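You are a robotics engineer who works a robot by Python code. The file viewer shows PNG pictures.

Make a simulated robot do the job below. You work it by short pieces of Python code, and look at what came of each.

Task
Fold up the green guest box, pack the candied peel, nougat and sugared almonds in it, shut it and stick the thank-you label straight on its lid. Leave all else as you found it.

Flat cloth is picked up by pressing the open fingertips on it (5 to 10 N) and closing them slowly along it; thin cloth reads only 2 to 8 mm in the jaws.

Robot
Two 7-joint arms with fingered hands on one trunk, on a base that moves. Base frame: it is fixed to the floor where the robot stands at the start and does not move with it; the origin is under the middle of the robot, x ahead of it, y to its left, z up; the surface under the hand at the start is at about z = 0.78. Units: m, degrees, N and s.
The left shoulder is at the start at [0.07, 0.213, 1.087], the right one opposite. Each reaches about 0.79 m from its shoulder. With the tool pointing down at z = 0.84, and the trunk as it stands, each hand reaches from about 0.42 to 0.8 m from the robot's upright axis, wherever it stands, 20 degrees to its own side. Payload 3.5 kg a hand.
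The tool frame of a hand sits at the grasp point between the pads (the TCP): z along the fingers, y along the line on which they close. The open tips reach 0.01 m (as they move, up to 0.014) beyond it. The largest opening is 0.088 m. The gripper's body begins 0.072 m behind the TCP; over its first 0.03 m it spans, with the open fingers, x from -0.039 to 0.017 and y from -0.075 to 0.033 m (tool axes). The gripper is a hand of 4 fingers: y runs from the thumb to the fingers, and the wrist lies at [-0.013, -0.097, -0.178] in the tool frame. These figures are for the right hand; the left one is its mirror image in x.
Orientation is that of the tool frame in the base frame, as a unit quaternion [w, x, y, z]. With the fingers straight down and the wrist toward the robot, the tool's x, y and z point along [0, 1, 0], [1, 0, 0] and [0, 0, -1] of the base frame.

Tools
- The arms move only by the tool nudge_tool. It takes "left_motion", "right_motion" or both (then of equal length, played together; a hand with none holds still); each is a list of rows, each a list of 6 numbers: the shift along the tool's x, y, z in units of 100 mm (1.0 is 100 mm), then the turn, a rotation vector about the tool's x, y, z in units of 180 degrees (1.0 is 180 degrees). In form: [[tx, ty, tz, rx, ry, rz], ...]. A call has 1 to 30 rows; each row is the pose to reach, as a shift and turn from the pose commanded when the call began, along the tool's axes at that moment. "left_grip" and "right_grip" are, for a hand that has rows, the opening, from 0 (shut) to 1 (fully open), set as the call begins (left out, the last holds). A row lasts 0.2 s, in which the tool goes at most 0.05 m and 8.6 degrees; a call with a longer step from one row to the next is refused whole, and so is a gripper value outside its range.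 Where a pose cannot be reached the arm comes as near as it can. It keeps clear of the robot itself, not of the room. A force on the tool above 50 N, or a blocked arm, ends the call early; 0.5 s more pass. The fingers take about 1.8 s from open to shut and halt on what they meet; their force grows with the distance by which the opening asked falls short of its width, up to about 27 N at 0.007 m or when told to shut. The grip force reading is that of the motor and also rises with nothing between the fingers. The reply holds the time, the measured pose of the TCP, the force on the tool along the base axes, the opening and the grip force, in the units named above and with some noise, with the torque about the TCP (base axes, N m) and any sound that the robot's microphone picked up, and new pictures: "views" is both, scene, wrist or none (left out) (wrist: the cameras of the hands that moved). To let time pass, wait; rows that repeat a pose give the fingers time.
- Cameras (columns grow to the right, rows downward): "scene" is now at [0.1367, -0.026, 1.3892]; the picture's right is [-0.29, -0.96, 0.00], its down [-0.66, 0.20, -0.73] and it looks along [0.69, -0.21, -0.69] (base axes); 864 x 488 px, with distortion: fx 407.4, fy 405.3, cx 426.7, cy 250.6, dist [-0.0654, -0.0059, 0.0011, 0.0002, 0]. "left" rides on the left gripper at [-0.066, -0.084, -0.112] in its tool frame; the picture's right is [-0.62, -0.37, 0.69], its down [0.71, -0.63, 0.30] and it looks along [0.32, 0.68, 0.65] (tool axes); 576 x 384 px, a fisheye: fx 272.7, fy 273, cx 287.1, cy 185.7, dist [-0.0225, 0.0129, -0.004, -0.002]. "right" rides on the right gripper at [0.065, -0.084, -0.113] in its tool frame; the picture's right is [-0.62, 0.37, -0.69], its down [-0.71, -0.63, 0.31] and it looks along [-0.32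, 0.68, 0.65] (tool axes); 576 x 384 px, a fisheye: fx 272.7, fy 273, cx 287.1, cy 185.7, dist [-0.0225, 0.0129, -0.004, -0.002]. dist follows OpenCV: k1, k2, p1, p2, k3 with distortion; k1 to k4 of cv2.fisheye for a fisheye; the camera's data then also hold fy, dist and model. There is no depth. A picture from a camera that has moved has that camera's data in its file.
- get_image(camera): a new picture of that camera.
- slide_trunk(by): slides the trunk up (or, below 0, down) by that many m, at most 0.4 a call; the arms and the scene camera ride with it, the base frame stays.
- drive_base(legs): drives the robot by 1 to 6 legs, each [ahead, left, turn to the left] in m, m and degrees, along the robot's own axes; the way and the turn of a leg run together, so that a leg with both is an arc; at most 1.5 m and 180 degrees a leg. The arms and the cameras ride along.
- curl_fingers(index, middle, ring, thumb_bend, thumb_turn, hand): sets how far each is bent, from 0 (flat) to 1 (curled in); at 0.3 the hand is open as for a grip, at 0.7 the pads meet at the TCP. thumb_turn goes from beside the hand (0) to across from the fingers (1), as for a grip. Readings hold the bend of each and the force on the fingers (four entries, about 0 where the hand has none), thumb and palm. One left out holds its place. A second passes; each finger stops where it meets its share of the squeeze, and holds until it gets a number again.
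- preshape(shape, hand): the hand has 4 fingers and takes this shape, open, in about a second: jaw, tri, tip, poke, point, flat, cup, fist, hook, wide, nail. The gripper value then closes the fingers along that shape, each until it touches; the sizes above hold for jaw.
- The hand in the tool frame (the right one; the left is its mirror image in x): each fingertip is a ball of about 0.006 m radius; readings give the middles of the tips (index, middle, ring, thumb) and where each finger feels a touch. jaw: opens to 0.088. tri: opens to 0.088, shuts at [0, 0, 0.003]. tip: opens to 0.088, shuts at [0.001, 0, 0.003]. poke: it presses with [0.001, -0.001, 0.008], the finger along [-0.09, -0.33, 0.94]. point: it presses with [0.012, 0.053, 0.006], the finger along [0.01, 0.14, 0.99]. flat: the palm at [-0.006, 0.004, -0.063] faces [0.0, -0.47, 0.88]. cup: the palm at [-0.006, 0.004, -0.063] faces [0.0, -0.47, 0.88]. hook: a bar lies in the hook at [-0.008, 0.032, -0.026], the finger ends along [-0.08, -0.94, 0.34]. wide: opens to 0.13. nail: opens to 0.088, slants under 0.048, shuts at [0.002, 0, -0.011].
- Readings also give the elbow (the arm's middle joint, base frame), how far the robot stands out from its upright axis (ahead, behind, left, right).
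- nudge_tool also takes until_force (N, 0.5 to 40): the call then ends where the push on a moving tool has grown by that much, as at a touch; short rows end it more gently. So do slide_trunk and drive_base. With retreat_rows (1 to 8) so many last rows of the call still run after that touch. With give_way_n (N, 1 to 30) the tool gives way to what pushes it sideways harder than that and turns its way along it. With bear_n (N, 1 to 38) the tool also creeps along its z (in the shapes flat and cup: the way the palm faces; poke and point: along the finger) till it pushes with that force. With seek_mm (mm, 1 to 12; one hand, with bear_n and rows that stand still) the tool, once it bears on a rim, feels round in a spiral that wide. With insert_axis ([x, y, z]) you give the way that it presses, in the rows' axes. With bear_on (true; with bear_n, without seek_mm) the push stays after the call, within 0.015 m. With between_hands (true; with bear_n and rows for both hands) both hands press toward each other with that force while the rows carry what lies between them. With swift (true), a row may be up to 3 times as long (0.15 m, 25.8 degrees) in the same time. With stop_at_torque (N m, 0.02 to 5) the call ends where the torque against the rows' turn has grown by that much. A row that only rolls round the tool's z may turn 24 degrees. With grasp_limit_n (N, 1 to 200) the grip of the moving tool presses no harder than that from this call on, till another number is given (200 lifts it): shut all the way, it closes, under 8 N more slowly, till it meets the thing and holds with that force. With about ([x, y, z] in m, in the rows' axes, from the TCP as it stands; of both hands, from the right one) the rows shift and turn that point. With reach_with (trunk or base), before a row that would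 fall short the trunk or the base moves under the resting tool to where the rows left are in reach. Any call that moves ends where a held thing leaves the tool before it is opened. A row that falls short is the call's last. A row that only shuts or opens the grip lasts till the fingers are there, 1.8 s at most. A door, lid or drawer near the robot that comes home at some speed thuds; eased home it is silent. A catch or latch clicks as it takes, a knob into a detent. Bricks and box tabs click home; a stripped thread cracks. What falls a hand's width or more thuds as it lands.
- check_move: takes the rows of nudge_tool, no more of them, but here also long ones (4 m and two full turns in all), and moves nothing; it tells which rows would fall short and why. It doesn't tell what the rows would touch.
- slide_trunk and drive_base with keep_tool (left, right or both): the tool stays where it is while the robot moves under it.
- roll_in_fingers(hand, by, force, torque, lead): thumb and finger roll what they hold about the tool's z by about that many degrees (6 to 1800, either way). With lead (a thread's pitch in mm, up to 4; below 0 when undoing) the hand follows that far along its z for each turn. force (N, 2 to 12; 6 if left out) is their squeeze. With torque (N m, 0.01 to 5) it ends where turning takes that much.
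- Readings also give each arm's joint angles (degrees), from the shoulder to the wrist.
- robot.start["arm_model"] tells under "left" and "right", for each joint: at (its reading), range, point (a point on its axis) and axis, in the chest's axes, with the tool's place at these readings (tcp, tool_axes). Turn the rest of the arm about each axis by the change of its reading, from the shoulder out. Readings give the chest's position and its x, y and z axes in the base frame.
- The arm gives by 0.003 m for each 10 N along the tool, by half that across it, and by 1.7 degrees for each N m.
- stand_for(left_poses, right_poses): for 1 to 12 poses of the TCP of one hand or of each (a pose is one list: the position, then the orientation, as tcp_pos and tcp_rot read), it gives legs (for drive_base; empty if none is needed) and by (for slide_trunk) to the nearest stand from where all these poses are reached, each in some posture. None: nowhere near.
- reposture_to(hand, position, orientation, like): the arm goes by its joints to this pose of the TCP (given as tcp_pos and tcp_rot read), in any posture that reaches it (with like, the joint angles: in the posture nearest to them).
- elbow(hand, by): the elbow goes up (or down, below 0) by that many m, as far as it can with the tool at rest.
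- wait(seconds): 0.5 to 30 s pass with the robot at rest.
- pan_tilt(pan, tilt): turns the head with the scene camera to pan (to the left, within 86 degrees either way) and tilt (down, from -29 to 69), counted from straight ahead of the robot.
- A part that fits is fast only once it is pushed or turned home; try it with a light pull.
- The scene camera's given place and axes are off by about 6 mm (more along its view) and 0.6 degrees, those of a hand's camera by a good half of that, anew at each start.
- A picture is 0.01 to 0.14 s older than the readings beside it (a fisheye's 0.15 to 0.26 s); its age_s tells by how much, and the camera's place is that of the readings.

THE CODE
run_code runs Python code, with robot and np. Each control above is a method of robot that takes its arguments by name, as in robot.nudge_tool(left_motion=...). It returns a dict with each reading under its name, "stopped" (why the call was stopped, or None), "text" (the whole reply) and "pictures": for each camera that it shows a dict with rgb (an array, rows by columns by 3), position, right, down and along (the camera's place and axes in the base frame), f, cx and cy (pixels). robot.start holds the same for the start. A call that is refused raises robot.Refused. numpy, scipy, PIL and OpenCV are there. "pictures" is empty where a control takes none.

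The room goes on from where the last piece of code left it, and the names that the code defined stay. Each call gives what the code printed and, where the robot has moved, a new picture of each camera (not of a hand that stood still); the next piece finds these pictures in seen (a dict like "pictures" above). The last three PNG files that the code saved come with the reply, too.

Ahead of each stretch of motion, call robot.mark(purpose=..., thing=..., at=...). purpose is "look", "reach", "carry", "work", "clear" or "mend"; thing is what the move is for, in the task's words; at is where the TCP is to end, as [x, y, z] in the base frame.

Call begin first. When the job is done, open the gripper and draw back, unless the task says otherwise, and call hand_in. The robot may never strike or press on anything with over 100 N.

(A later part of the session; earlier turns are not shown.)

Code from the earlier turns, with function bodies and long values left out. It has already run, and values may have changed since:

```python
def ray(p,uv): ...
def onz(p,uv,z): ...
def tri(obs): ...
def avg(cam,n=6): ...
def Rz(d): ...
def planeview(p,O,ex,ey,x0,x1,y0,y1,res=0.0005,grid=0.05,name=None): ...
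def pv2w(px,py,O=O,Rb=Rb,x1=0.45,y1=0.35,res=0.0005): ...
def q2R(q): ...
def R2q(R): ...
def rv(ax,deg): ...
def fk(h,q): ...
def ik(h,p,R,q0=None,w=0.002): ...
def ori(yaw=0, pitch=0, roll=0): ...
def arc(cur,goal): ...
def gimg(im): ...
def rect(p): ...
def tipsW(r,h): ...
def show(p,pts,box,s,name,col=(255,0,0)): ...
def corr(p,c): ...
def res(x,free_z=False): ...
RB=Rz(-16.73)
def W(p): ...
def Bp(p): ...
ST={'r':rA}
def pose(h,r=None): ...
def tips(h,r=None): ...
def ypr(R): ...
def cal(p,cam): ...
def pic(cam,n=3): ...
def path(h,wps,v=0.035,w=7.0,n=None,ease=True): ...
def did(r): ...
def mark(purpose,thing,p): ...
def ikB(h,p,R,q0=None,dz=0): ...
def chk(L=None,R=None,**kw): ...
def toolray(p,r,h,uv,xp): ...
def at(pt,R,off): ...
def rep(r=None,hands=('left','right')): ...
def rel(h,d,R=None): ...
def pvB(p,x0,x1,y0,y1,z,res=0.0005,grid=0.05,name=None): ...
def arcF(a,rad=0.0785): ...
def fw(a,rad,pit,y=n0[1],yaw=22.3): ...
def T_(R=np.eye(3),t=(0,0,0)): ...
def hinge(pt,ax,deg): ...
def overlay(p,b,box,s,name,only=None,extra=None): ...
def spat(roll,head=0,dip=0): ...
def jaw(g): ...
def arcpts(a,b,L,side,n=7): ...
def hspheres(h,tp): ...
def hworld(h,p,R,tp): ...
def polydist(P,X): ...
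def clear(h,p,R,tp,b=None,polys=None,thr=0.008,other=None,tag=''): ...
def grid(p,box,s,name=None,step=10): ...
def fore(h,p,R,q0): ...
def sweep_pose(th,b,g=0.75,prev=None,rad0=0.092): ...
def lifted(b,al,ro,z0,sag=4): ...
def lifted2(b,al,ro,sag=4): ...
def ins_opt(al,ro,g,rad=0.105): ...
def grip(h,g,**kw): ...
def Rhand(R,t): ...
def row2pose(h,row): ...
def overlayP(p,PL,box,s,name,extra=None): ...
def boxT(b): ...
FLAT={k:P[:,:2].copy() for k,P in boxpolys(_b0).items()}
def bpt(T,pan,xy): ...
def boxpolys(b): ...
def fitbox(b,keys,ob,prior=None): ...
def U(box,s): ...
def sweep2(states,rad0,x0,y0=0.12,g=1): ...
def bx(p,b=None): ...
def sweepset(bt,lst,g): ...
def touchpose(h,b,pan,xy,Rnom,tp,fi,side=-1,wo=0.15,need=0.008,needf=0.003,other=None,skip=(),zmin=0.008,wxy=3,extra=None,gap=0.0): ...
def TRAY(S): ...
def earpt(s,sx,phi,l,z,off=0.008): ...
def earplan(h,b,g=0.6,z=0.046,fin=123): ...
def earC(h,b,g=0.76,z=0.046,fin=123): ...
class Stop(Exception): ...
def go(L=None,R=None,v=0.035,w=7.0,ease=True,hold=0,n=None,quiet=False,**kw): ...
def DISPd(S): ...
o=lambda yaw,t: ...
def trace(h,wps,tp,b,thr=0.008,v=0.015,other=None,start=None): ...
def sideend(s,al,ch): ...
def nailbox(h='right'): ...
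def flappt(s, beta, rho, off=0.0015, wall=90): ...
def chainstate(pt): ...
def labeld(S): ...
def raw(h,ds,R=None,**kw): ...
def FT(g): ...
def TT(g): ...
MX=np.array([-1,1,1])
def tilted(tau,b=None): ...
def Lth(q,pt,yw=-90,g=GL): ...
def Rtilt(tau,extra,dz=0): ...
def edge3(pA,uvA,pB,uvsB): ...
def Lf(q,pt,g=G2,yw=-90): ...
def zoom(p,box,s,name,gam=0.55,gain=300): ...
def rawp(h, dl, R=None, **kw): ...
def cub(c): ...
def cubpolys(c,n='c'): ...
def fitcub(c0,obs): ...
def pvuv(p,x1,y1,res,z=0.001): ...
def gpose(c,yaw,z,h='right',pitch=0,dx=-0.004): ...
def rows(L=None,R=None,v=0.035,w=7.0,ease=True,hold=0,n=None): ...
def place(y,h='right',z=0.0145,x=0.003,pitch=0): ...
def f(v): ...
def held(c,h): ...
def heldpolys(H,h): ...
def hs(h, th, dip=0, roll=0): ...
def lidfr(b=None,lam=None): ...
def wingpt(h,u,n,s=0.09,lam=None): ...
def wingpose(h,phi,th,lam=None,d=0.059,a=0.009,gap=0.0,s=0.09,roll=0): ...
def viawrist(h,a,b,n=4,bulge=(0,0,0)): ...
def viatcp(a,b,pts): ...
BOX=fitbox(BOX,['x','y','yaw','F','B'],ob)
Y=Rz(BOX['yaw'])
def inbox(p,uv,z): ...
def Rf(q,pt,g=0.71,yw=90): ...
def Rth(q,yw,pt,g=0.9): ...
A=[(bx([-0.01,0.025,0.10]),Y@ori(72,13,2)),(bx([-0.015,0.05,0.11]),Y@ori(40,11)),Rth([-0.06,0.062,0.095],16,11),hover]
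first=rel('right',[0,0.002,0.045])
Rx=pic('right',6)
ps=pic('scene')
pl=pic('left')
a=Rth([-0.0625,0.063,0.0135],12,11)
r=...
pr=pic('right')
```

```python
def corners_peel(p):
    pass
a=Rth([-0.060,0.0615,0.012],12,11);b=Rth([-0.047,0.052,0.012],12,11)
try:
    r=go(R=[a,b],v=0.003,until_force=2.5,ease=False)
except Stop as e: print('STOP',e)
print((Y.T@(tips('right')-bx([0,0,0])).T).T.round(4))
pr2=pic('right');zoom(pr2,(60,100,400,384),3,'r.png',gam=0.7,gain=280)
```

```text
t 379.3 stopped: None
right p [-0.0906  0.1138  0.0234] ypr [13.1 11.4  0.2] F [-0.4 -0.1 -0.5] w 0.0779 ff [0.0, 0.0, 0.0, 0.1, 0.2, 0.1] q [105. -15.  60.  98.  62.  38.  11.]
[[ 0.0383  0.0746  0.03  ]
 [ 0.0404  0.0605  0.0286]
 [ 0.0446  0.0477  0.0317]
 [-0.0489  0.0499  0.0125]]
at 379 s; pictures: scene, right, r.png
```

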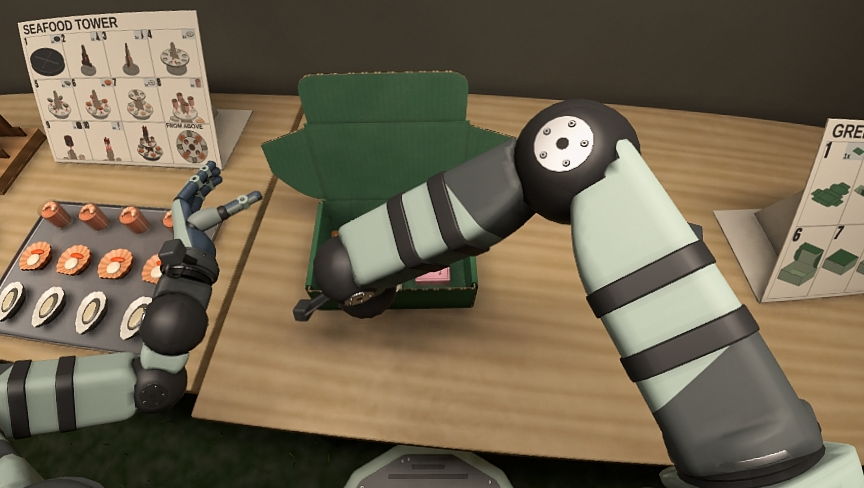

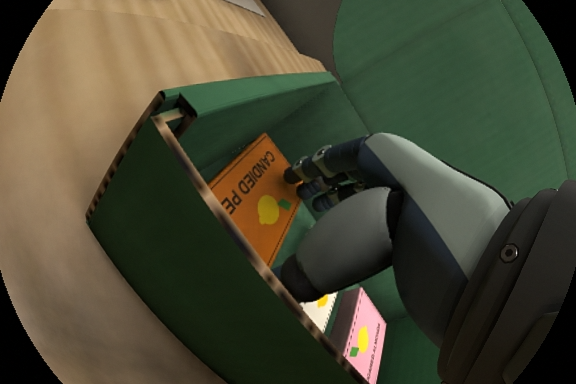

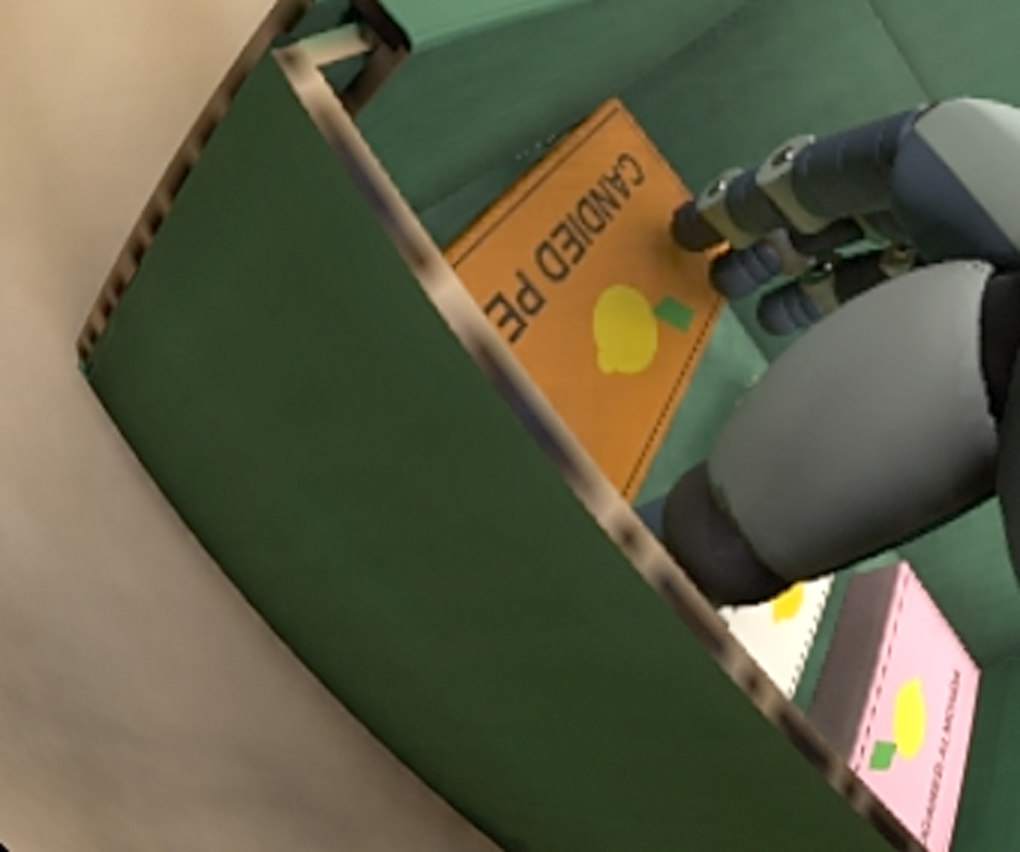

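```python
u=U((60,100),3)
for nm,p,pts in (('before',pr,[(640,130),(515,216),(752,305),(680,441)]),('after',pr2,[(615,98),(443,250),(722,300),(628,497)])):
    print(nm,[inbox(p,u(*q),0.0173).round(4) for q in pts])
print('wall foot',[inbox(pr2,u(*q),0.004).round(4) for q in [(420,213),(520,160),(580,125)]])
```

```text
before [array([0.0536, 0.1099, 0.0173]), array([-0.0064,  0.1097,  0.0173]), array([0.051 , 0.0565, 0.0173]), array([-0.0053,  0.0534,  0.0173])]
after [array([0.0645, 0.1084, 0.0173]), array([-0.016 ,  0.1002,  0.0173]), array([0.0515, 0.0528, 0.0173]), array([-0.0157,  0.0451,  0.0173])]
wall foot [array([-0.002 ,  0.1093,  0.004 ]), array([0.0348, 0.1081, 0.004 ]), array([0.0649, 0.1082, 0.004 ])]
at 379 s; pictures: none, as the robot has not moved
```

```python
am=robot.start['arm_model']
print(am['right'] if not isinstance(am,str) else am)
r=ST['r'];print([k for k in r.keys()])
print({k:r[k] for k in r if 'chest' in k or 'base' in k or 'trunk' in k})
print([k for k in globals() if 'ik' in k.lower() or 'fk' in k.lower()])
```

```text
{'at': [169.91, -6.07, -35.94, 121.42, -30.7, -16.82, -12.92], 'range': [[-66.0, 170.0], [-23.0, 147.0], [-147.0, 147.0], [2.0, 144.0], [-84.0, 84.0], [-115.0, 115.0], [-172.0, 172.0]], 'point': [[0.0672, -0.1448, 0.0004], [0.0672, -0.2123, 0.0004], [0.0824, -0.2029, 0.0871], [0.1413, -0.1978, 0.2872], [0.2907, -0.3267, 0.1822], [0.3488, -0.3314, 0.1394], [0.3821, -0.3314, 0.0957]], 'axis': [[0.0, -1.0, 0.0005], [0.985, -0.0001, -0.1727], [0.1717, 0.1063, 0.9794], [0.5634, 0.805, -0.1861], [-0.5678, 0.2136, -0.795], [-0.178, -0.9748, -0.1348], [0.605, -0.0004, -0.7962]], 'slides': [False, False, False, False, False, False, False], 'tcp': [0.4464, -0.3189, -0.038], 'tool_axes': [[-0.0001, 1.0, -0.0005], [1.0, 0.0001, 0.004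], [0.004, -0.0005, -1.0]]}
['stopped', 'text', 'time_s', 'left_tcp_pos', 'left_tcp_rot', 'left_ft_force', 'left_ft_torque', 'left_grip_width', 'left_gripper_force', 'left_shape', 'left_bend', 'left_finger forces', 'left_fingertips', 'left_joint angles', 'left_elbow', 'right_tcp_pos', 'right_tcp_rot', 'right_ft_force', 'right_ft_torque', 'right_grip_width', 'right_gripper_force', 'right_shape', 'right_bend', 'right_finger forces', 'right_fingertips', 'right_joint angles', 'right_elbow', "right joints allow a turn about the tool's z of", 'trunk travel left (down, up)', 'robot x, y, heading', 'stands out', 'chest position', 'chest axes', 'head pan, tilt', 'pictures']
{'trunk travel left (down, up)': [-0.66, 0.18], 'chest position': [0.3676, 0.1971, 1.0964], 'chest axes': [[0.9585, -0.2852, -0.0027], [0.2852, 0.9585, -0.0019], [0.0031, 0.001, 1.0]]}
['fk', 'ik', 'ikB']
at 379 s; pictures: none, as the robot has not moved
```

```python
def ikpath(h,poses,dx=0,dy=0,dz=0,q0=None,show=True,w=0.002):
    r=ST['r'];C=np.array(r['chest axes']).T;c=np.array(r['chest position'])+RB@np.array([dx,dy,dz])
    q=np.array(r[h+'_joint angles'],float) if q0 is None else np.array(q0,float)
    for p,R in poses:
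        q,e,a,pts=ik(h,C.T@(W(p)-c),C.T@RB@R,q,w);P=Bp(pts@C.T+c)
        if show: print(h[0],np.round(p,3),q.round().astype(int),'err',round(e,3),round(a,1),'elbow',P[3].round(2),'sw',np.linalg.norm(P[5]-P[1]).round(3))
    return q
def tuckpt(lam,tau,r=0.060,y=0,n=0):
    H,es,en=lidfr(lam=lam);_,et,nt=lidfr(lam=lam+tau);return H+0.15*es+r*et+n*nt+np.array([0,y,0])
def tuckpose(lam,tau,pitch,y=-0.02,r=0.060): return at(bx(tuckpt(lam,tau,r,y)),Y@ori(0,pitch),np.array([-0.004,0,0.0]))
TK=[tuckpose(87,0,15),tuckpose(100,15,35),tuckpose(96,45,55),tuckpose(90,75,72),tuckpose(88,97,85)]
WT=np.array([-0.009,0.072,-0.012])
def wp(h,u,n,s,lam,th): return at(bx(wingpt(h,u,n,s,lam)),hs(h,th),WT*(MX if h=='left' else 1))
def WG(h): return [wp(h,0.07,-0.02,0.09,87,60),wp(h,0.05,0.02,0.09,95,60),wp(h,0.02,0.03,0.1,88,60),wp(h,0.005,0.03,0.11,88,60),wp(h,0.005,0.03,0.11,130,60)]
for dx in (0,-0.07,-0.12):
    print('dx',dx)
    q=ikpath('right',TK,dx)
    ikpath('right',WG('right'),dx,q0=q)
    ikpath('left',WG('left'),dx)
```

```text
dx 0
r [0.004 0.039 0.291] [131   2  75  87  73  10  -6] err 0.0 0.0 elbow [-0.26 -0.19  0.5 ] sw 0.438
r [-0.058  0.038  0.283] [141  -6  69 115  82  27  33] err 0.0 0.0 elbow [-0.29 -0.15  0.54] sw 0.343
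r [-0.069  0.038  0.268] [149 -21  56 123  82  37  59] err 0.013 7.1 elbow [-0.33 -0.08  0.54] sw 0.314
r [-0.065  0.038  0.247] [143 -21  48 122  82  51  59] err 0.038 20.4 elbow [-0.31 -0.08  0.52] sw 0.321
r [-0.061  0.038  0.226] [134 -21  41 115  82  66  56] err 0.06 29.7 elbow [-0.28 -0.08  0.49] sw 0.343
r [-0.036 -0.08   0.179] [119 -12   9 125  56 100 143] err 0.0 0.0 elbow [-0.22 -0.14  0.43] sw 0.317
r [-0.089 -0.061  0.178] [120  -2  21 135  47 106 119] err 0.0 0.0 elbow [-0.22 -0.19  0.44] sw 0.274
r [-0.088 -0.031  0.191] [122   0  28 136  45 100 111] err 0.0 0.0 elbow [-0.22 -0.19  0.45] sw 0.274
r [-0.088 -0.016  0.201] [123   1  32 136  44  98 106] err 0.0 0.0 elbow [-0.22 -0.2   0.46] sw 0.274
r [-0.156 -0.017  0.155] [118 -16  17 142   5 113  87] err 0.003 1.1 elbow [-0.22 -0.12  0.43] sw 0.248
l [-0.041  0.189  0.179] [ 74  73  65 125 -43  21 -28] err 0.0 0.0 elbow [-0.38  0.49  0.27] sw 0.318
l [-0.093  0.168  0.178] [ 68  74  62 136 -54  23 -42] err 0.0 0.0 elbow [-0.39  0.49  0.26] sw 0.271
l [-0.091  0.138  0.191] [ 68  68  64 138 -57  30 -47] err 0.0 0.0 elbow [-0.37  0.48  0.25] sw 0.261
l [-0.091  0.123  0.201] [ 68  65  66 140 -58  34 -50] err 0.0 0.0 elbow [-0.35  0.47  0.25] sw 0.255
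l [-0.158  0.122  0.155] [ 59  58  48 142 -82  17 -67] err 0.007 1.9 elbow [-0.35  0.46  0.21] sw 0.245
dx -0.07
r [0.004 0.039 0.291] [128  -4  66  67  63   4 -18] err 0.0 0.0 elbow [-0.32 -0.16  0.49] sw 0.496
r [-0.058  0.038  0.283] [133  -2  66 101  72  33  13] err 0.0 0.0 elbow [-0.33 -0.17  0.51] sw 0.396
r [-0.069  0.038  0.268] [137 -21  49 108  82  46  51] err 0.003 1.4 elbow [-0.36 -0.08  0.5 ] sw 0.368
r [-0.065  0.038  0.247] [129 -21  41 103  82  62  52] err 0.027 12.8 elbow [-0.33 -0.08  0.47] sw 0.382
r [-0.061  0.038  0.226] [110  -9  36 101   1 113 -36] err 0.005 2.0 elbow [-0.28 -0.15  0.39] sw 0.42
r [-0.036 -0.08   0.179] [102  34  28 108 -59  41  -6] err 0.0 0.0 elbow [-0.3  -0.36  0.35] sw 0.38
r [-0.089 -0.061  0.178] [ 97  35  30 119 -73  45 -25] err 0.0 0.0 elbow [-0.3  -0.36  0.32] sw 0.334
r [-0.088 -0.031  0.191] [ 98  30  34 119 -72  50 -26] err 0.0 0.0 elbow [-0.29 -0.34  0.33] sw 0.334
r [-0.088 -0.016  0.201] [ 99  29  35 119 -70  53 -25] err 0.0 0.0 elbow [-0.29 -0.33  0.33] sw 0.334
r [-0.156 -0.017  0.155] [ 67  36  55 127 -82  40 -63] err 0.0 0.0 elbow [-0.33 -0.36  0.2 ] sw 0.299
l [-0.041  0.189  0.179] [ 78  64  68 110 -35  20 -17] err 0.0 0.0 elbow [-0.41  0.47  0.27] sw 0.379
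l [-0.093  0.168  0.178] [ 74  67  66 122 -43  25 -28] err 0.0 0.0 elbow [-0.43  0.48  0.27] sw 0.33
l [-0.091  0.138  0.191] [ 75  63  68 124 -43  31 -30] err 0.0 0.0 elbow [-0.41  0.47  0.26] sw 0.322
l [-0.091  0.123  0.201] [ 76  61  69 125 -43  34 -30] err 0.0 0.0 elbow [-0.4   0.46  0.26] sw 0.318
l [-0.158  0.122  0.155] [ 61  61  65 133 -63  28 -51] err 0.0 0.0 elbow [-0.42  0.46  0.22] sw 0.283
dx -0.12
r [0.004 0.039 0.291] [124 -12  54  47  54  -7 -23] err 0.0 0.0 elbow [-0.36 -0.12  0.46] sw 0.539
r [-0.058  0.038  0.283] [133  -4  57  90  58  29   5] err 0.0 0.0 elbow [-0.38 -0.16  0.51] sw 0.437
r [-0.069  0.038  0.268] [127 -13  51  96  76  55  31] err 0.0 0.0 elbow [-0.37 -0.12  0.47] sw 0.408
r [-0.065  0.038  0.247] [118 -21  39  88  82  69  46] err 0.016 5.8 elbow [-0.36 -0.09  0.42] sw 0.428
r [-0.061  0.038  0.226] [ 94  -6  59  80  68 113  10] err 0.0 0.0 elbow [-0.31 -0.15  0.32] sw 0.46
r [-0.036 -0.08   0.179] [ 87  41  57  97 -38  30  -7] err 0.0 0.0 elbow [-0.37 -0.39  0.29] sw 0.426
r [-0.089 -0.061  0.178] [ 86  43  55 109 -47  37 -18] err 0.0 0.0 elbow [-0.38 -0.39  0.28] sw 0.379
r [-0.088 -0.031  0.191] [ 86  39  58 109 -45  42 -18] err 0.0 0.0 elbow [-0.36 -0.38  0.29] sw 0.379
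r [-0.088 -0.016  0.201] [ 87  37  59 110 -43  44 -18] err 0.0 0.0 elbow [-0.36 -0.37  0.29] sw 0.379
r [-0.156 -0.017  0.155] [ 74  37  56 118 -67  42 -43] err 0.0 0.0 elbow [-0.37 -0.37  0.23] sw 0.339
l [-0.041  0.189  0.179] [ 78  58  71  98 -31  17 -11] err 0.0 0.0 elbow [-0.43  0.45  0.27] sw 0.425
l [-0.093  0.168  0.178] [ 76  62  69 111 -36  23 -19] err 0.0 0.0 elbow [-0.45  0.46  0.27] sw 0.374
l [-0.091  0.138  0.191] [ 77  58  71 113 -36  29 -20] err 0.0 0.0 elbow [-0.43  0.45  0.27] sw 0.368
l [-0.091  0.123  0.201] [ 78  56  71 114 -35  32 -20] err 0.0 0.0 elbow [-0.43  0.45  0.27] sw 0.364
l [-0.158  0.122  0.155] [ 66  58  67 123 -53  30 -38] err 0.0 0.0 elbow [-0.45  0.45  0.23] sw 0.324
at 379 s; pictures: none, as the robot has not moved
```

```python
def tuckside(h,lam,tau,rel_=0,th=85,yy=0.082,r=0.052,n=0):
    s=1 if h=='left' else -1
    R=Y@rv([0,-1,0],lam+tau-90+rel_ or 1e-9)@Y.T@hs(h,th)
    return at(bx(tuckpt(lam,tau,r,s*yy,n)),R,np.array([0,0,0.0]))
for h in ('left','right'):
  for dx in (0,-0.10):
    print(h,'dx',dx)
    T=[tuckside(h,87,0),tuckside(h,97,15),tuckside(h,94,45),tuckside(h,90,75),tuckside(h,88,97)]
    q0=None if h=='left' else [100,35,40,108,-40,40,-6]
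    q=ikpath(h,T,dx,q0=q0)
```

```text
left dx 0
l [0.002 0.137 0.283] [ 97  67  72 110  -9  -5   1] err 0.0 0.0 elbow [-0.35  0.48  0.32] sw 0.385
l [-0.046  0.136  0.278] [ 86  69  69 115 -35  -8 -27] err 0.0 0.0 elbow [-0.36  0.48  0.29] sw 0.361
l [-0.058  0.136  0.265] [ 74  60  70 102 -58 -23 -44] err 0.0 0.0 elbow [-0.33  0.46  0.26] sw 0.398
l [-0.059  0.136  0.244] [ 63  47  79  79 -78 -42 -47] err 0.0 0.0 elbow [-0.29  0.41  0.21] sw 0.455
l [-0.055  0.136  0.226] [ 46  31 118  60 -73 -77 -49] err 0.0 0.0 elbow [-0.28  0.35  0.14] sw 0.501
left dx -0.1
l [0.002 0.137 0.283] [ 96  50  71  82 -13 -16   7] err 0.0 0.0 elbow [-0.38  0.43  0.33] sw 0.483
l [-0.046  0.136  0.278] [ 86  53  71  88 -37 -14 -15] err 0.0 0.0 elbow [-0.39  0.44  0.29] sw 0.456
l [-0.058  0.136  0.265] [ 72  43  77  70 -61 -29 -27] err 0.0 0.0 elbow [-0.37  0.4   0.24] sw 0.491
l [-0.059  0.136  0.244] [ 55  24 120  42 -54 -72 -44] err 0.0 0.0 elbow [-0.35  0.31  0.17] sw 0.547
l [-0.055  0.136  0.226] [  65   13  133   12   -5 -106  -99] err 0.0 0.1 elbow [-0.31  0.26  0.21] sw 0.592
right dx 0
r [ 0.005 -0.027  0.283] [117  43  41 109 -31  11  12] err 0.0 0.0 elbow [-0.27 -0.4   0.4 ] sw 0.383
r [-0.043 -0.028  0.278] [104  45  41 114 -56  10 -25] err 0.0 0.0 elbow [-0.26 -0.4   0.35] sw 0.358
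r [-0.055 -0.028  0.265] [ 90  38  44 100 -76  -5 -46] err 0.0 0.0 elbow [-0.24 -0.38  0.3 ] sw 0.397
r [-0.056 -0.028  0.244] [ 73  33  62  77 -82 -28 -54] err 0.0 0.0 elbow [-0.24 -0.35  0.23] sw 0.455
r [-0.052 -0.028  0.226] [ 57  22  94  55 -82 -61 -52] err 0.0 0.0 elbow [-0.25 -0.29  0.16] sw 0.501
right dx -0.1
r [ 0.005 -0.027  0.283] [107  32  47  80 -30  -2  22] err 0.0 0.0 elbow [-0.33 -0.35  0.38] sw 0.483
r [-0.043 -0.028  0.278] [ 99  34  45  85 -53   3  -6] err 0.0 0.0 elbow [-0.33 -0.36  0.34] sw 0.456
r [-0.055 -0.028  0.265] [ 84  26  50  64 -75  -7 -21] err 0.0 0.0 elbow [-0.31 -0.32  0.27] sw 0.491
r [-0.056 -0.028  0.244] [ 59  12 109  36 -60 -65 -44] err 0.0 0.0 elbow [-0.33 -0.25  0.17] sw 0.548
r [-0.052 -0.028  0.226] [  66    3  129   12   -2 -100 -107] err 0.001 0.3 elbow [-0.31 -0.2   0.21] sw 0.592
at 379 s; pictures: none, as the robot has not moved
```

```python
def tuckcorner(h,lam,tau,rel_=0,psi=45,yy=0.080,r=0.056,n=0):
    s=1 if h=='left' else -1
    R=Y@rv([0,-1,0],lam+tau-90+rel_ or 1e-9)@Y.T@hs(h,90,psi)
    return at(bx(tuckpt(lam,tau,r,s*yy,n)),R,np.array([0,0,0.0]))
print(tuckcorner('right',90,0)[1].round(2),tuckcorner('left',90,0)[1].round(2))
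for h in ('right','left'):
 for psi in (35,55):
  for dx in (0,-0.10):
    print(h,'psi',psi,'dx',dx)
    T=[tuckcorner(h,87,0,0,psi),tuckcorner(h,97,15,0,psi),tuckcorner(h,94,45,0,psi),tuckcorner(h,90,75,-5,psi),tuckcorner(h,88,97,-15,psi)]
    q0=None if h=='left' else [120,15,55,100,20,10,-6]
    q=ikpath(h,T,dx,q0=q0)
```

```text
[[-0.01  1.   -0.01]
 [ 0.71  0.02  0.71]
 [ 0.71  0.   -0.71]] [[-0.01  1.    0.01]
 [ 0.71  0.02 -0.71]
 [-0.71  0.   -0.71]]
right psi 35 dx 0
r [ 0.005 -0.025  0.287] [126  41  59 104  18  -5   5] err 0.0 0.0 elbow [-0.28 -0.38  0.45] sw 0.408
r [-0.045 -0.026  0.282] [122  52  57 126   1  23 -21] err 0.0 0.0 elbow [-0.31 -0.43  0.41] sw 0.321
r [-0.058 -0.026  0.267] [ 99  54  56 128 -41  25 -74] err 0.0 0.0 elbow [-0.29 -0.43  0.33] sw 0.305
r [-0.059 -0.026  0.245] [  84   47   56  119  -63    8 -100] err 0.0 0.0 elbow [-0.27 -0.41  0.28] sw 0.337
r [-0.056 -0.026  0.226] [  77   43   56  109  -71   -2 -105] err 0.0 0.0 elbow [-0.26 -0.39  0.25] sw 0.368
right psi 35 dx -0.1
r [ 0.005 -0.025  0.287] [116  28  61  73  15 -20   0] err 0.0 0.0 elbow [-0.33 -0.33  0.42] sw 0.507
r [-0.045 -0.026  0.282] [115  42  58 101  -3   9 -21] err 0.0 0.0 elbow [-0.36 -0.39  0.4 ] sw 0.42
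r [-0.058 -0.026  0.267] [101  43  56 104 -36  16 -58] err 0.0 0.0 elbow [-0.35 -0.39  0.35] sw 0.403
r [-0.059 -0.026  0.245] [ 87  37  56  92 -61   6 -79] err 0.0 0.0 elbow [-0.34 -0.37  0.29] sw 0.431
r [-0.056 -0.026  0.226] [ 79  32  57  80 -70  -2 -82] err 0.0 0.0 elbow [-0.33 -0.34  0.25] sw 0.459
right psi 55 dx 0
r [ 0.005 -0.025  0.287] [135  29  56  98  33 -11   2] err 0.0 0.0 elbow [-0.28 -0.33  0.5 ] sw 0.425
r [-0.045 -0.026  0.282] [138  39  55 127  26  28  -4] err 0.0 0.0 elbow [-0.31 -0.38  0.49] sw 0.314
r [-0.058 -0.026  0.267] [108  47  53 136 -40  54 -84] err 0.0 0.0 elbow [-0.27 -0.41  0.37] sw 0.272
r [-0.059 -0.026  0.245] [  80   40   57  129  -78   29 -131] err 0.0 0.0 elbow [-0.25 -0.38  0.26] sw 0.296
r [-0.056 -0.026  0.226] [  72   38   58  119  -82   15 -134] err 0.0 0.0 elbow [-0.25 -0.37  0.23] sw 0.329
right psi 55 dx -0.1
r [ 0.005 -0.025  0.287] [125  16  53  66  27 -26  -5] err 0.0 0.0 elbow [-0.34 -0.27  0.47] sw 0.521
r [-0.045 -0.026  0.282] [130  31  51 103  15  16 -13] err 0.0 0.0 elbow [-0.37 -0.34  0.47] sw 0.411
r [-0.058 -0.026  0.267] [119  35  42 113 -29  43 -55] err 0.0 0.0 elbow [-0.35 -0.36  0.42] sw 0.369
r [-0.059 -0.026  0.245] [ 97  30  42 103 -72  35 -97] err 0.0 0.0 elbow [-0.32 -0.34  0.33] sw 0.388
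r [-0.056 -0.026  0.226] [  86   27   44   92  -82   25 -105] err 0.0 0.0 elbow [-0.31 -0.32  0.28] sw 0.417
left psi 35 dx 0
l [0.002 0.135 0.287] [124  57  64 104  27 -13  -7] err 0.0 0.0 elbow [-0.33  0.45  0.41] sw 0.406
l [-0.048  0.134  0.282] [120  73  62 126   9   9 -30] err 0.0 0.0 elbow [-0.38  0.49  0.36] sw 0.32
l [-0.061  0.134  0.267] [101  74  57 129 -31   9 -70] err 0.0 0.0 elbow [-0.38  0.49  0.32] sw 0.304
l [-0.062  0.134  0.245] [ 84  66  56 120 -58  -5 -92] err 0.0 0.0 elbow [-0.35  0.48  0.28] sw 0.335
l [-0.059  0.134  0.226] [ 77  59  57 110 -69 -13 -97] err 0.0 0.0 elbow [-0.32  0.46  0.26] sw 0.366
left psi 35 dx -0.1
l [0.002 0.135 0.287] [121  39  53  74  12 -27  -3] err 0.0 0.0 elbow [-0.37  0.38  0.43] sw 0.504
l [-0.048  0.134  0.282] [121  54  51 101  -4  -1 -25] err 0.0 0.0 elbow [-0.41  0.44  0.4 ] sw 0.418
l [-0.061  0.134  0.267] [106  57  50 104 -37   5 -56] err 0.0 0.0 elbow [-0.41  0.45  0.35] sw 0.4
l [-0.062  0.134  0.245] [ 89  50  52  93 -62  -3 -73] err 0.0 0.0 elbow [-0.38  0.43  0.29] sw 0.428
l [-0.059  0.134  0.226] [ 80  44  55  80 -73  -9 -76] err 0.0 0.0 elbow [-0.36  0.4   0.26] sw 0.456
left psi 55 dx 0
l [0.002 0.135 0.287] [138  44  54 100  37 -15  -9] err 0.0 0.0 elbow [-0.32  0.41  0.47] sw 0.414
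l [-0.048  0.134  0.282] [140  61  53 130  28  19 -20] err 0.0 0.0 elbow [-0.37  0.47  0.43] sw 0.302
l [-0.061  0.134  0.267] [114  71  49 139 -26  37 -80] err 0.0 0.0 elbow [-0.37  0.49  0.35] sw 0.258
l [-0.062  0.134  0.245] [  86   62   50  132  -69   17 -119] err 0.0 0.0 elbow [-0.33  0.47  0.29] sw 0.284
l [-0.059  0.134  0.226] [  77   55   51  123  -80    6 -124] err 0.0 0.0 elbow [-0.31  0.45  0.26] sw 0.317
left psi 55 dx -0.1
l [0.002 0.135 0.287] [131  26  41  71  20 -30  -7] err 0.0 0.0 elbow [-0.36  0.33  0.48] sw 0.511
l [-0.048  0.134  0.282] [138  43  38 106   8   9 -20] err 0.0 0.0 elbow [-0.42  0.41  0.47] sw 0.4
l [-0.061  0.134  0.267] [123  51  35 116 -31  31 -61] err 0.0 0.0 elbow [-0.41  0.44  0.4 ] sw 0.357
l [-0.062  0.134  0.245] [100  46  39 107 -69  23 -93] err 0.0 0.0 elbow [-0.37  0.42  0.33] sw 0.377
l [-0.059  0.134  0.226] [ 88  41  41  96 -82  16 -99] err 0.0 0.0 elbow [-0.35  0.4   0.29] sw 0.406
at 379 s; pictures: none, as the robot has not moved
```

```python
BOX['lid']=-3;BOX['wL']=2;BOX['wR']=-2
g0=tuckcorner('right',87,0,0,40,0.078,0.054)
pre=(g0[0]-0.075*g0[1][:,2]+np.array([-0.02,0,0]),g0[1])
p0,R0=pose('right')
w1=(p0+[-0.002,0.001,0.015],R0);w2=(p0+[-0.004,0,0.105],R0)
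wps=[w1,w2]+viatcp(w2,pre,[(-0.095,0.06,0.205),(-0.075,-0.025,0.28)])
trace('right',wps,jaw(0.9),BOX,thr=0.012,other=('left',*pose('left'),jaw(0.9)))
chk(R=wps,v=0.04)
ikpath('right',wps)
```

```text
0.25 right thbT-base 7, thbT-table 9
0.50 right thbT-base 11
0.75 right 
1.00 right 
1.25 right 
1.50 right 
1.75 right 
2.00 right 
2.25 right 
2.50 right 
2.75 right 
3.00 right 
3.25 right 
3.50 right 
3.75 right 
4.00 right 
4.25 right midT-tuck 9
4.50 right midT-tuck 5, idxT-tuck 5
4.75 right 
5.00 right 
every row is in reach
r [-0.093  0.115  0.038] [107 -14  61  99  63  37  11] err 0.0 0.0 elbow [-0.21 -0.11  0.38] sw 0.408
r [-0.095  0.114  0.128] [118 -10  71 103  70  26  12] err 0.0 0.0 elbow [-0.23 -0.13  0.44] sw 0.389
r [-0.095  0.06   0.205] [121  15  80 118  63  21  11] err 0.0 0.0 elbow [-0.23 -0.26  0.46] sw 0.341
r [-0.075 -0.025  0.28 ] [122  43  85 120  55   6   1] err 0.0 0.0 elbow [-0.28 -0.39  0.44] sw 0.336
r [-0.011 -0.08   0.333] [118  51  87 102  47 -11  -7] err 0.0 0.0 elbow [-0.3  -0.42  0.41] sw 0.406
at 379 s; pictures: scene
```

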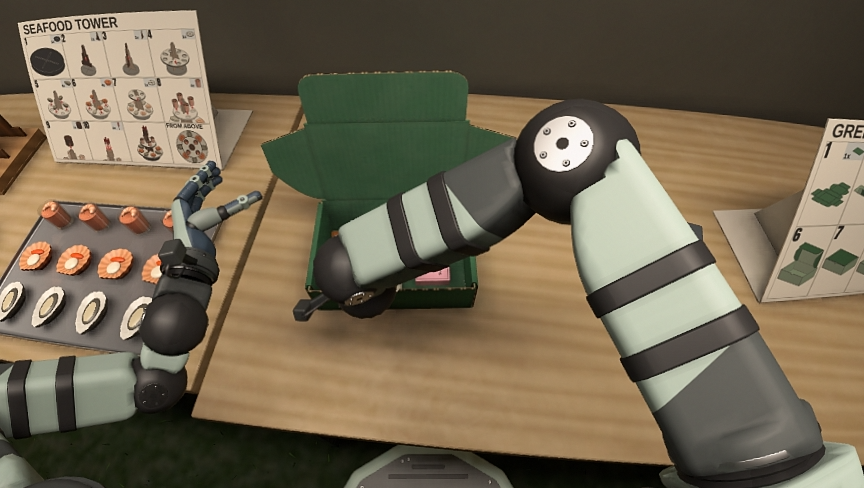

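```python
wps=[w1,w2]+viatcp(w2,pre,[(-0.10,0.05,0.21),(-0.085,-0.045,0.295)])
mark('reach','tuck flap of the green guest box',pre[0])
go(R=wps,v=0.04,right_grip=0.6)
r=did(robot.drive_base(legs=[[-0.10,0,0]],keep_tool='both'));rep(r);print(r['robot x, y, heading'],r['trunk travel left (down, up)'])
r=did(robot.pan_tilt(pan=0,tilt=48))
ps=pic('scene');pl=pic('left');pr=pic('right')
overlayP(ps,boxpolys(BOX),(240,60,620,400),3,'s.png')
overlayP(pl,boxpolys(BOX),(0,0,576,384),2,'l.png')
overlayP(pr,boxpolys(BOX),(0,0,576,384),2,'r.png')
```

```text
t 382.4 stopped: None
right p [-0.0119 -0.0812  0.3314] ypr [ 1.2 -3.1 49.7] F [-0.4 -0.7  0.1] w 0.0522 ff [0.0, 0.1, 0.0, 0.0, 0.0, 0.0] q [117.  51.  88. 103.  47. -10.  -6.]
t 385.3 stopped: None
left p [-0.0552  0.2653  0.1786] ypr [ 55.2   0.2 -89.9] F [-0.5 -0.1 -0.1] w 0.0805 ff [0.1, 0.0, 0.1, 0.1, 0.0, 0.0] q [ 75.  64.  68. 113. -50.  43. -27.]
right p [-0.0114 -0.0817  0.3319] ypr [ 1.1 -3.1 49.9] F [ 0.2 -0.7 -0.1] w 0.0522 ff [0.0, 0.0, 0.1, 0.0, 0.1, 0.1] q [114.  36.  84.  72.  44. -21. -19.]
[0.2665, 0.2234, -16.7] [-0.659, 0.181]
at 386 s; pictures: scene, right, s.png, l.png, r.png
```

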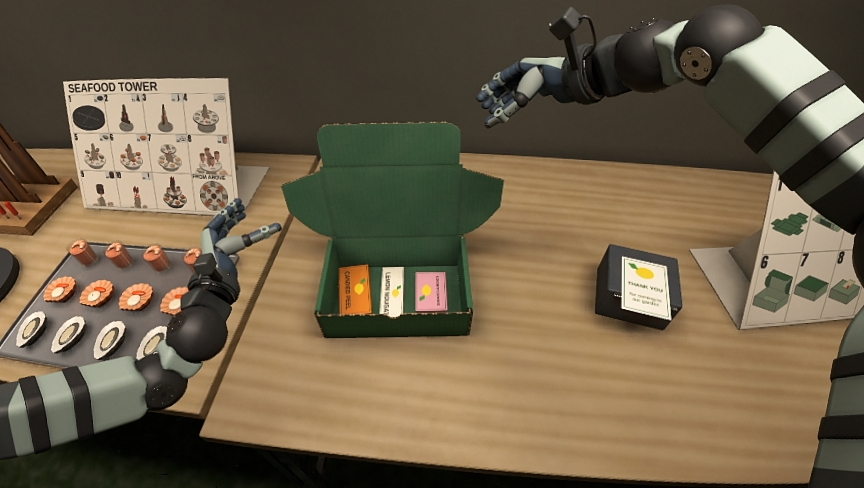

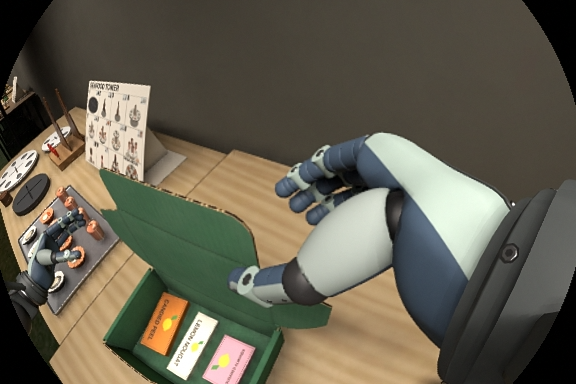

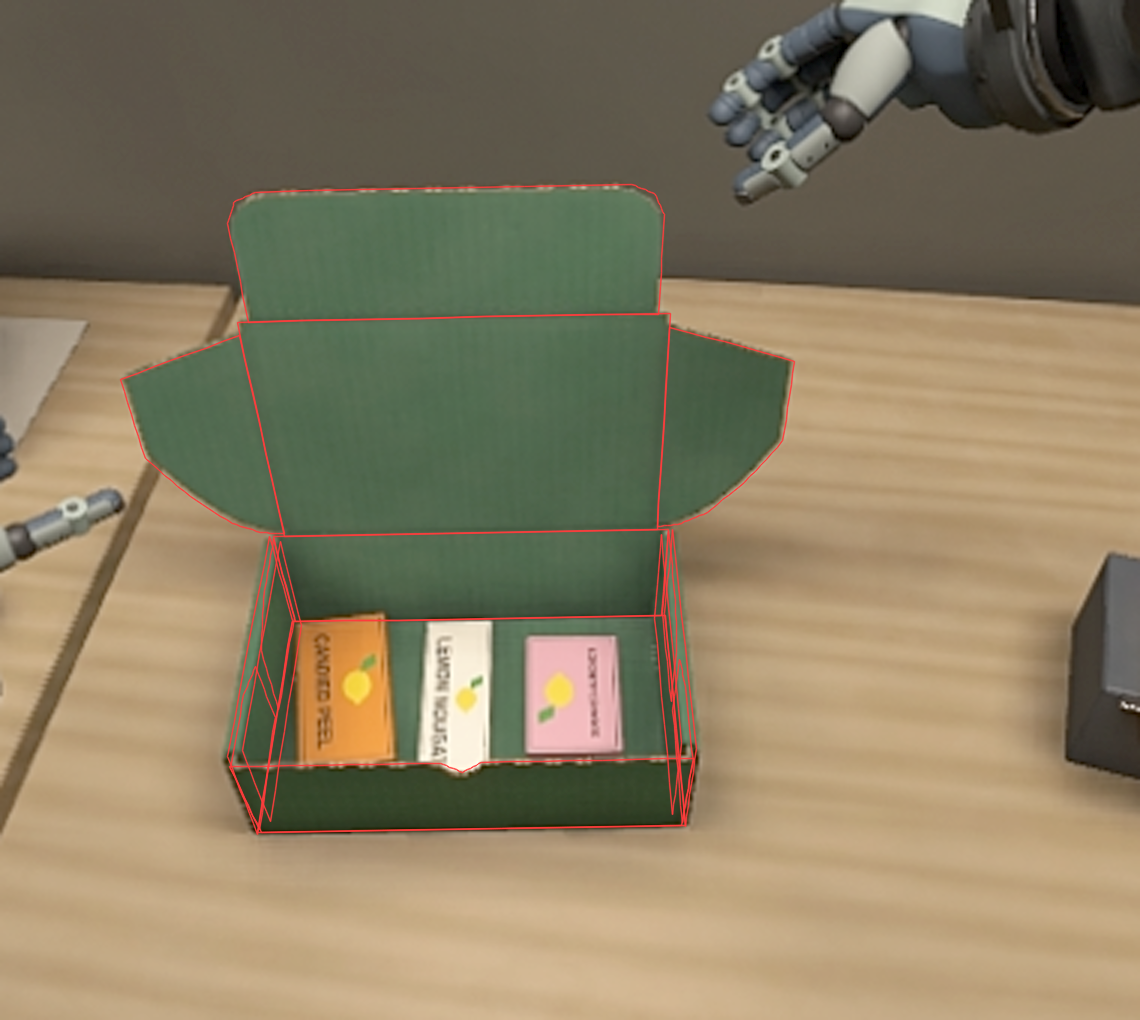

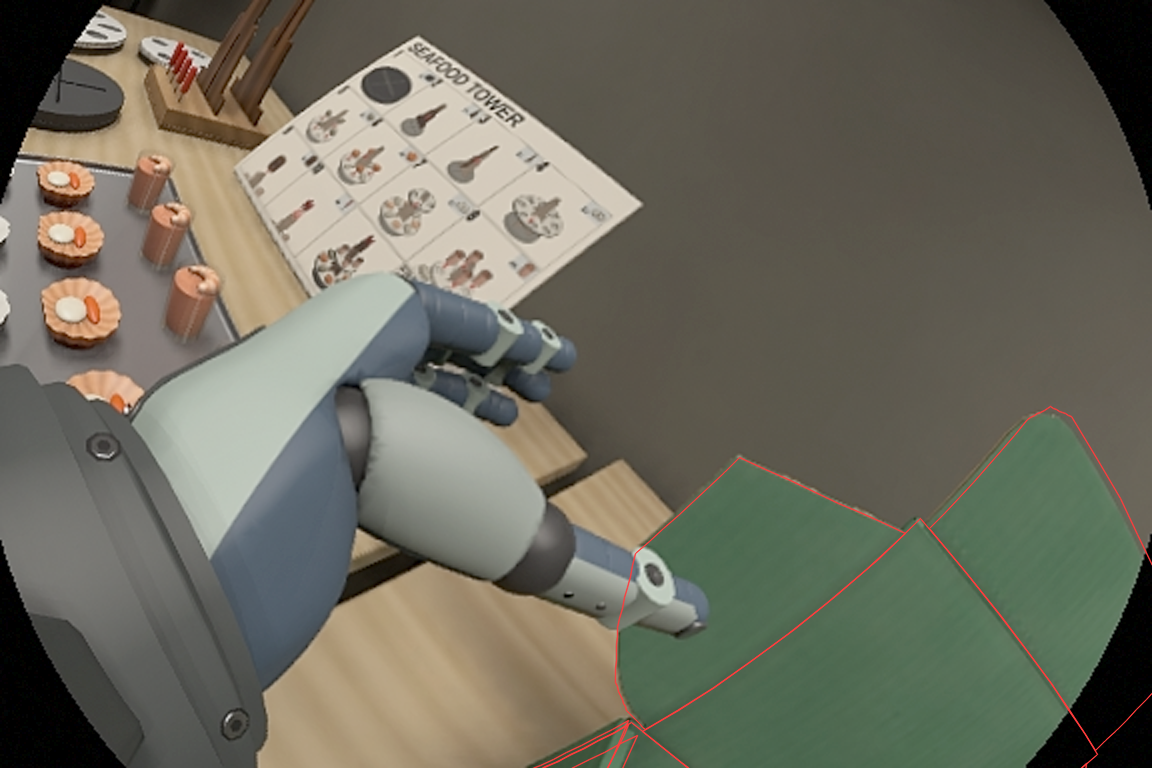

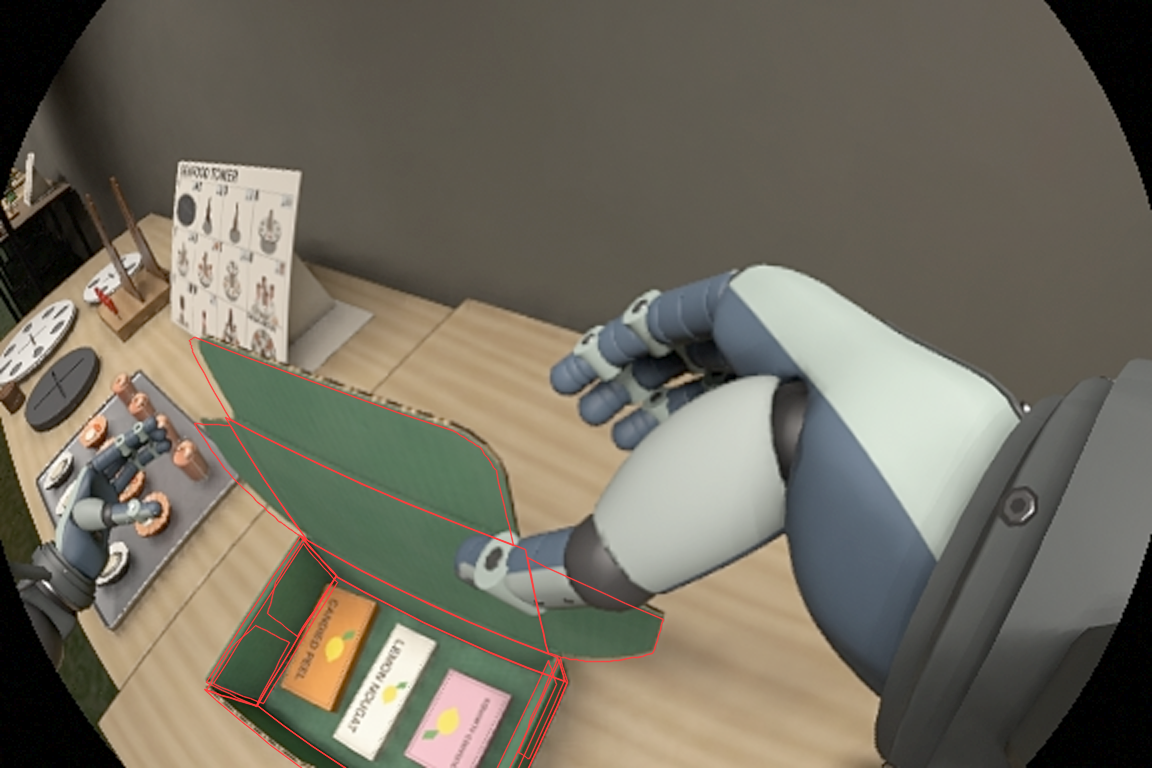

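```python
BOX['lid']=-3.3;BOX['tuck']=-2
g0=tuckcorner('right',86,-2,4,40,0.078,0.055)
wps=[(g0[0]-0.04*g0[1][:,2],g0[1]),g0]
trace('right',wps,jaw(0.4),BOX,thr=0.014)
FOLD=[tuckcorner('right',l,t,rl,40,0.078,0.055) for l,t,rl in ((93,3,8),(99,10,10),(100,20,10),(98,33,8),(95,50,4),(92,68,-2),(89,85,-8),(87,98,-12))]
for (l,t),w_ in zip(((93,3),(99,10),(100,20),(98,33),(95,50),(92,68),(89,85),(87,98)),FOLD):
    b=dict(BOX,lid=l-BOX['B'],tuck=t);clear('right',*w_,jaw(0.03),b,thr=0.012,tag=str((l,t)))
ikpath('right',wps+FOLD)
```

```text
0.25 right 
0.50 right 
0.75 right 
1.00 right 
1.25 right 
1.50 right 
1.75 right 
2.00 right 
(93, 3) right idxT-tuck -1, thbT-tuck 0, midT-tuck 1, rngT-tuck 2, thb-tuck 7, idx-tuck 9
(99, 10) right idxT-tuck -1, thbT-tuck 0, midT-tuck 1, rngT-tuck 3, thb-tuck 8, idx-tuck 9
(100, 20) right idxT-tuck -1, thbT-tuck 0, midT-tuck 1, rngT-tuck 3, thb-tuck 8, idx-tuck 9
(98, 33) right idxT-tuck -1, thbT-tuck 0, midT-tuck 1, rngT-tuck 2, thb-tuck 7, idx-tuck 9
(95, 50) right idxT-tuck -0, thbT-tuck 0, midT-tuck 0, rngT-tuck 1, thb-tuck 7, idx-tuck 11
(92, 68) right rngT-tuck -1, midT-tuck -0, idxT-tuck -0, thbT-tuck 1, thb-tuck 5
(89, 85) right rngT-tuck -3, midT-tuck -1, idxT-tuck -0, thbT-tuck 1, thb-tuck 4
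(87, 98) right rngT-tuck -4, midT-tuck -2, idxT-tuck 0, thbT-tuck 1, thb-tuck 3
r [ 0.012 -0.053  0.311] [110  29  83  65  40 -20 -20] err 0.0 0.0 elbow [-0.33 -0.33  0.41] sw 0.516
r [ 0.011 -0.023  0.285] [107  27  83  67  37 -15 -18] err 0.0 0.0 elbow [-0.32 -0.32  0.4 ] sw 0.512
r [-0.019 -0.023  0.285] [104  39  84  90  25   4 -24] err 0.0 0.0 elbow [-0.34 -0.37  0.37] sw 0.452
r [-0.047 -0.024  0.281] [ 99  46  82 104   8  18 -38] err 0.0 0.0 elbow [-0.36 -0.4   0.35] sw 0.406
r [-0.059 -0.024  0.276] [ 94  48  80 109  -8  22 -54] err 0.0 0.0 elbow [-0.37 -0.41  0.33] sw 0.389
r [-0.062 -0.024  0.271] [ 88  48  78 109 -21  21 -68] err 0.0 0.0 elbow [-0.36 -0.41  0.3 ] sw 0.387
r [-0.064 -0.024  0.262] [ 82  46  77 106 -35  16 -81] err 0.0 0.0 elbow [-0.36 -0.4   0.28] sw 0.394
r [-0.062 -0.024  0.25 ] [ 77  43  75 101 -46   8 -90] err 0.0 0.0 elbow [-0.35 -0.39  0.26] sw 0.41
r [-0.057 -0.024  0.237] [ 72  39  75  93 -54   0 -95] err 0.0 0.0 elbow [-0.35 -0.37  0.23] sw 0.432
r [-0.052 -0.024  0.226] [ 69  34  76  84 -60  -7 -97] err 0.0 0.0 elbow [-0.34 -0.35  0.22] sw 0.455
at 386 s; pictures: none, as the robot has not moved
```

```python
LT=((93,3,8),(99,10,10),(100,20,10),(98,33,8),(95,50,6),(92,68,4),(89,85,2),(87,98,0))
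FOLD=[tuckcorner('right',l,t,rl,40,0.078,0.055) for l,t,rl in LT]
for (l,t,_),w_ in list(zip(LT,FOLD))[-2:]:
    b=dict(BOX,lid=l-BOX['B'],tuck=t);clear('right',*w_,jaw(0.03),b,thr=0.035,tag=str((l,t)))
ikpath('right',FOLD[-2:])
mark('reach','tuck flap of the green guest box',g0[0])
go(R=wps,v=0.03,right_grip=0.35,grasp_limit_n=18)
grip('right',0)
print(ST['r']['right_gripper_force']);print((Y.T@(tips('right')-bx([0,0,0])).T).T.round(4),tuckpt(86,-2,0.055,-0.078))
pr=pic('right');overlayP(pr,boxpolys(BOX),(0,0,576,384),2,'r.png');
```

```text
(89, 85) right idxT-tuck -0, midT-tuck 0, thbT-tuck 0, rngT-tuck 0, thb-tuck 6, idx-tuck 11, mid-tuck 17, rng-tuck 18, rngT-lid 31
(87, 98) right idxT-tuck -0, midT-tuck -0, rngT-tuck -0, thbT-tuck 0, thb-tuck 6, idx-tuck 12, mid-tuck 18, rng-tuck 18, cam-F 28
r [-0.057 -0.024  0.237] [  62   36   88   86  -53  -13 -103] err 0.0 0.0 elbow [-0.36 -0.36  0.19] sw 0.452
r [-0.052 -0.024  0.226] [  58   29   90   74  -59  -24 -104] err 0.0 0.0 elbow [-0.35 -0.33  0.17] sw 0.482
t 387.7 stopped: None
right p [ 0.0104 -0.0232  0.2867] ypr [ 1.  -1.8 49.7] F [ 0.3 -0.1 -0.4] w 0.0288 ff [0.1, 0.1, 0.1, 0.1, 0.0, 0.0] q [108.  28.  82.  69.  37. -14. -17.]
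t 389.4 stopped: None
right p [ 0.0103 -0.0235  0.2867] ypr [ 1.  -1.8 49.7] F [0.4 0.1 0.3] w 0.0 ff [6.6, 3.0, 1.9, 0.0, 11.2, 0.1] q [108.  28.  82.  69.  37. -14. -17.]
  > left_mean force: [0.03, 0.2, 0.06]
  > right_mean force: [0.15, 0.05, 0.24]
  > right_touch: [[0.0041, -0.001, 0.003], [-0.0095, -0.0008, 0.0036], [-0.0225, -0.001, 0.0], [0.0004, -0.0037, 0.0012]]
18.2
[[ 0.0963 -0.0734  0.2886]
 [ 0.0968 -0.0824  0.2773]
 [ 0.0961 -0.0944  0.2697]
 [ 0.0854 -0.0775  0.2855]] [ 0.0943 -0.078   0.2853]
at 389 s; pictures: scene, right, r.png
```

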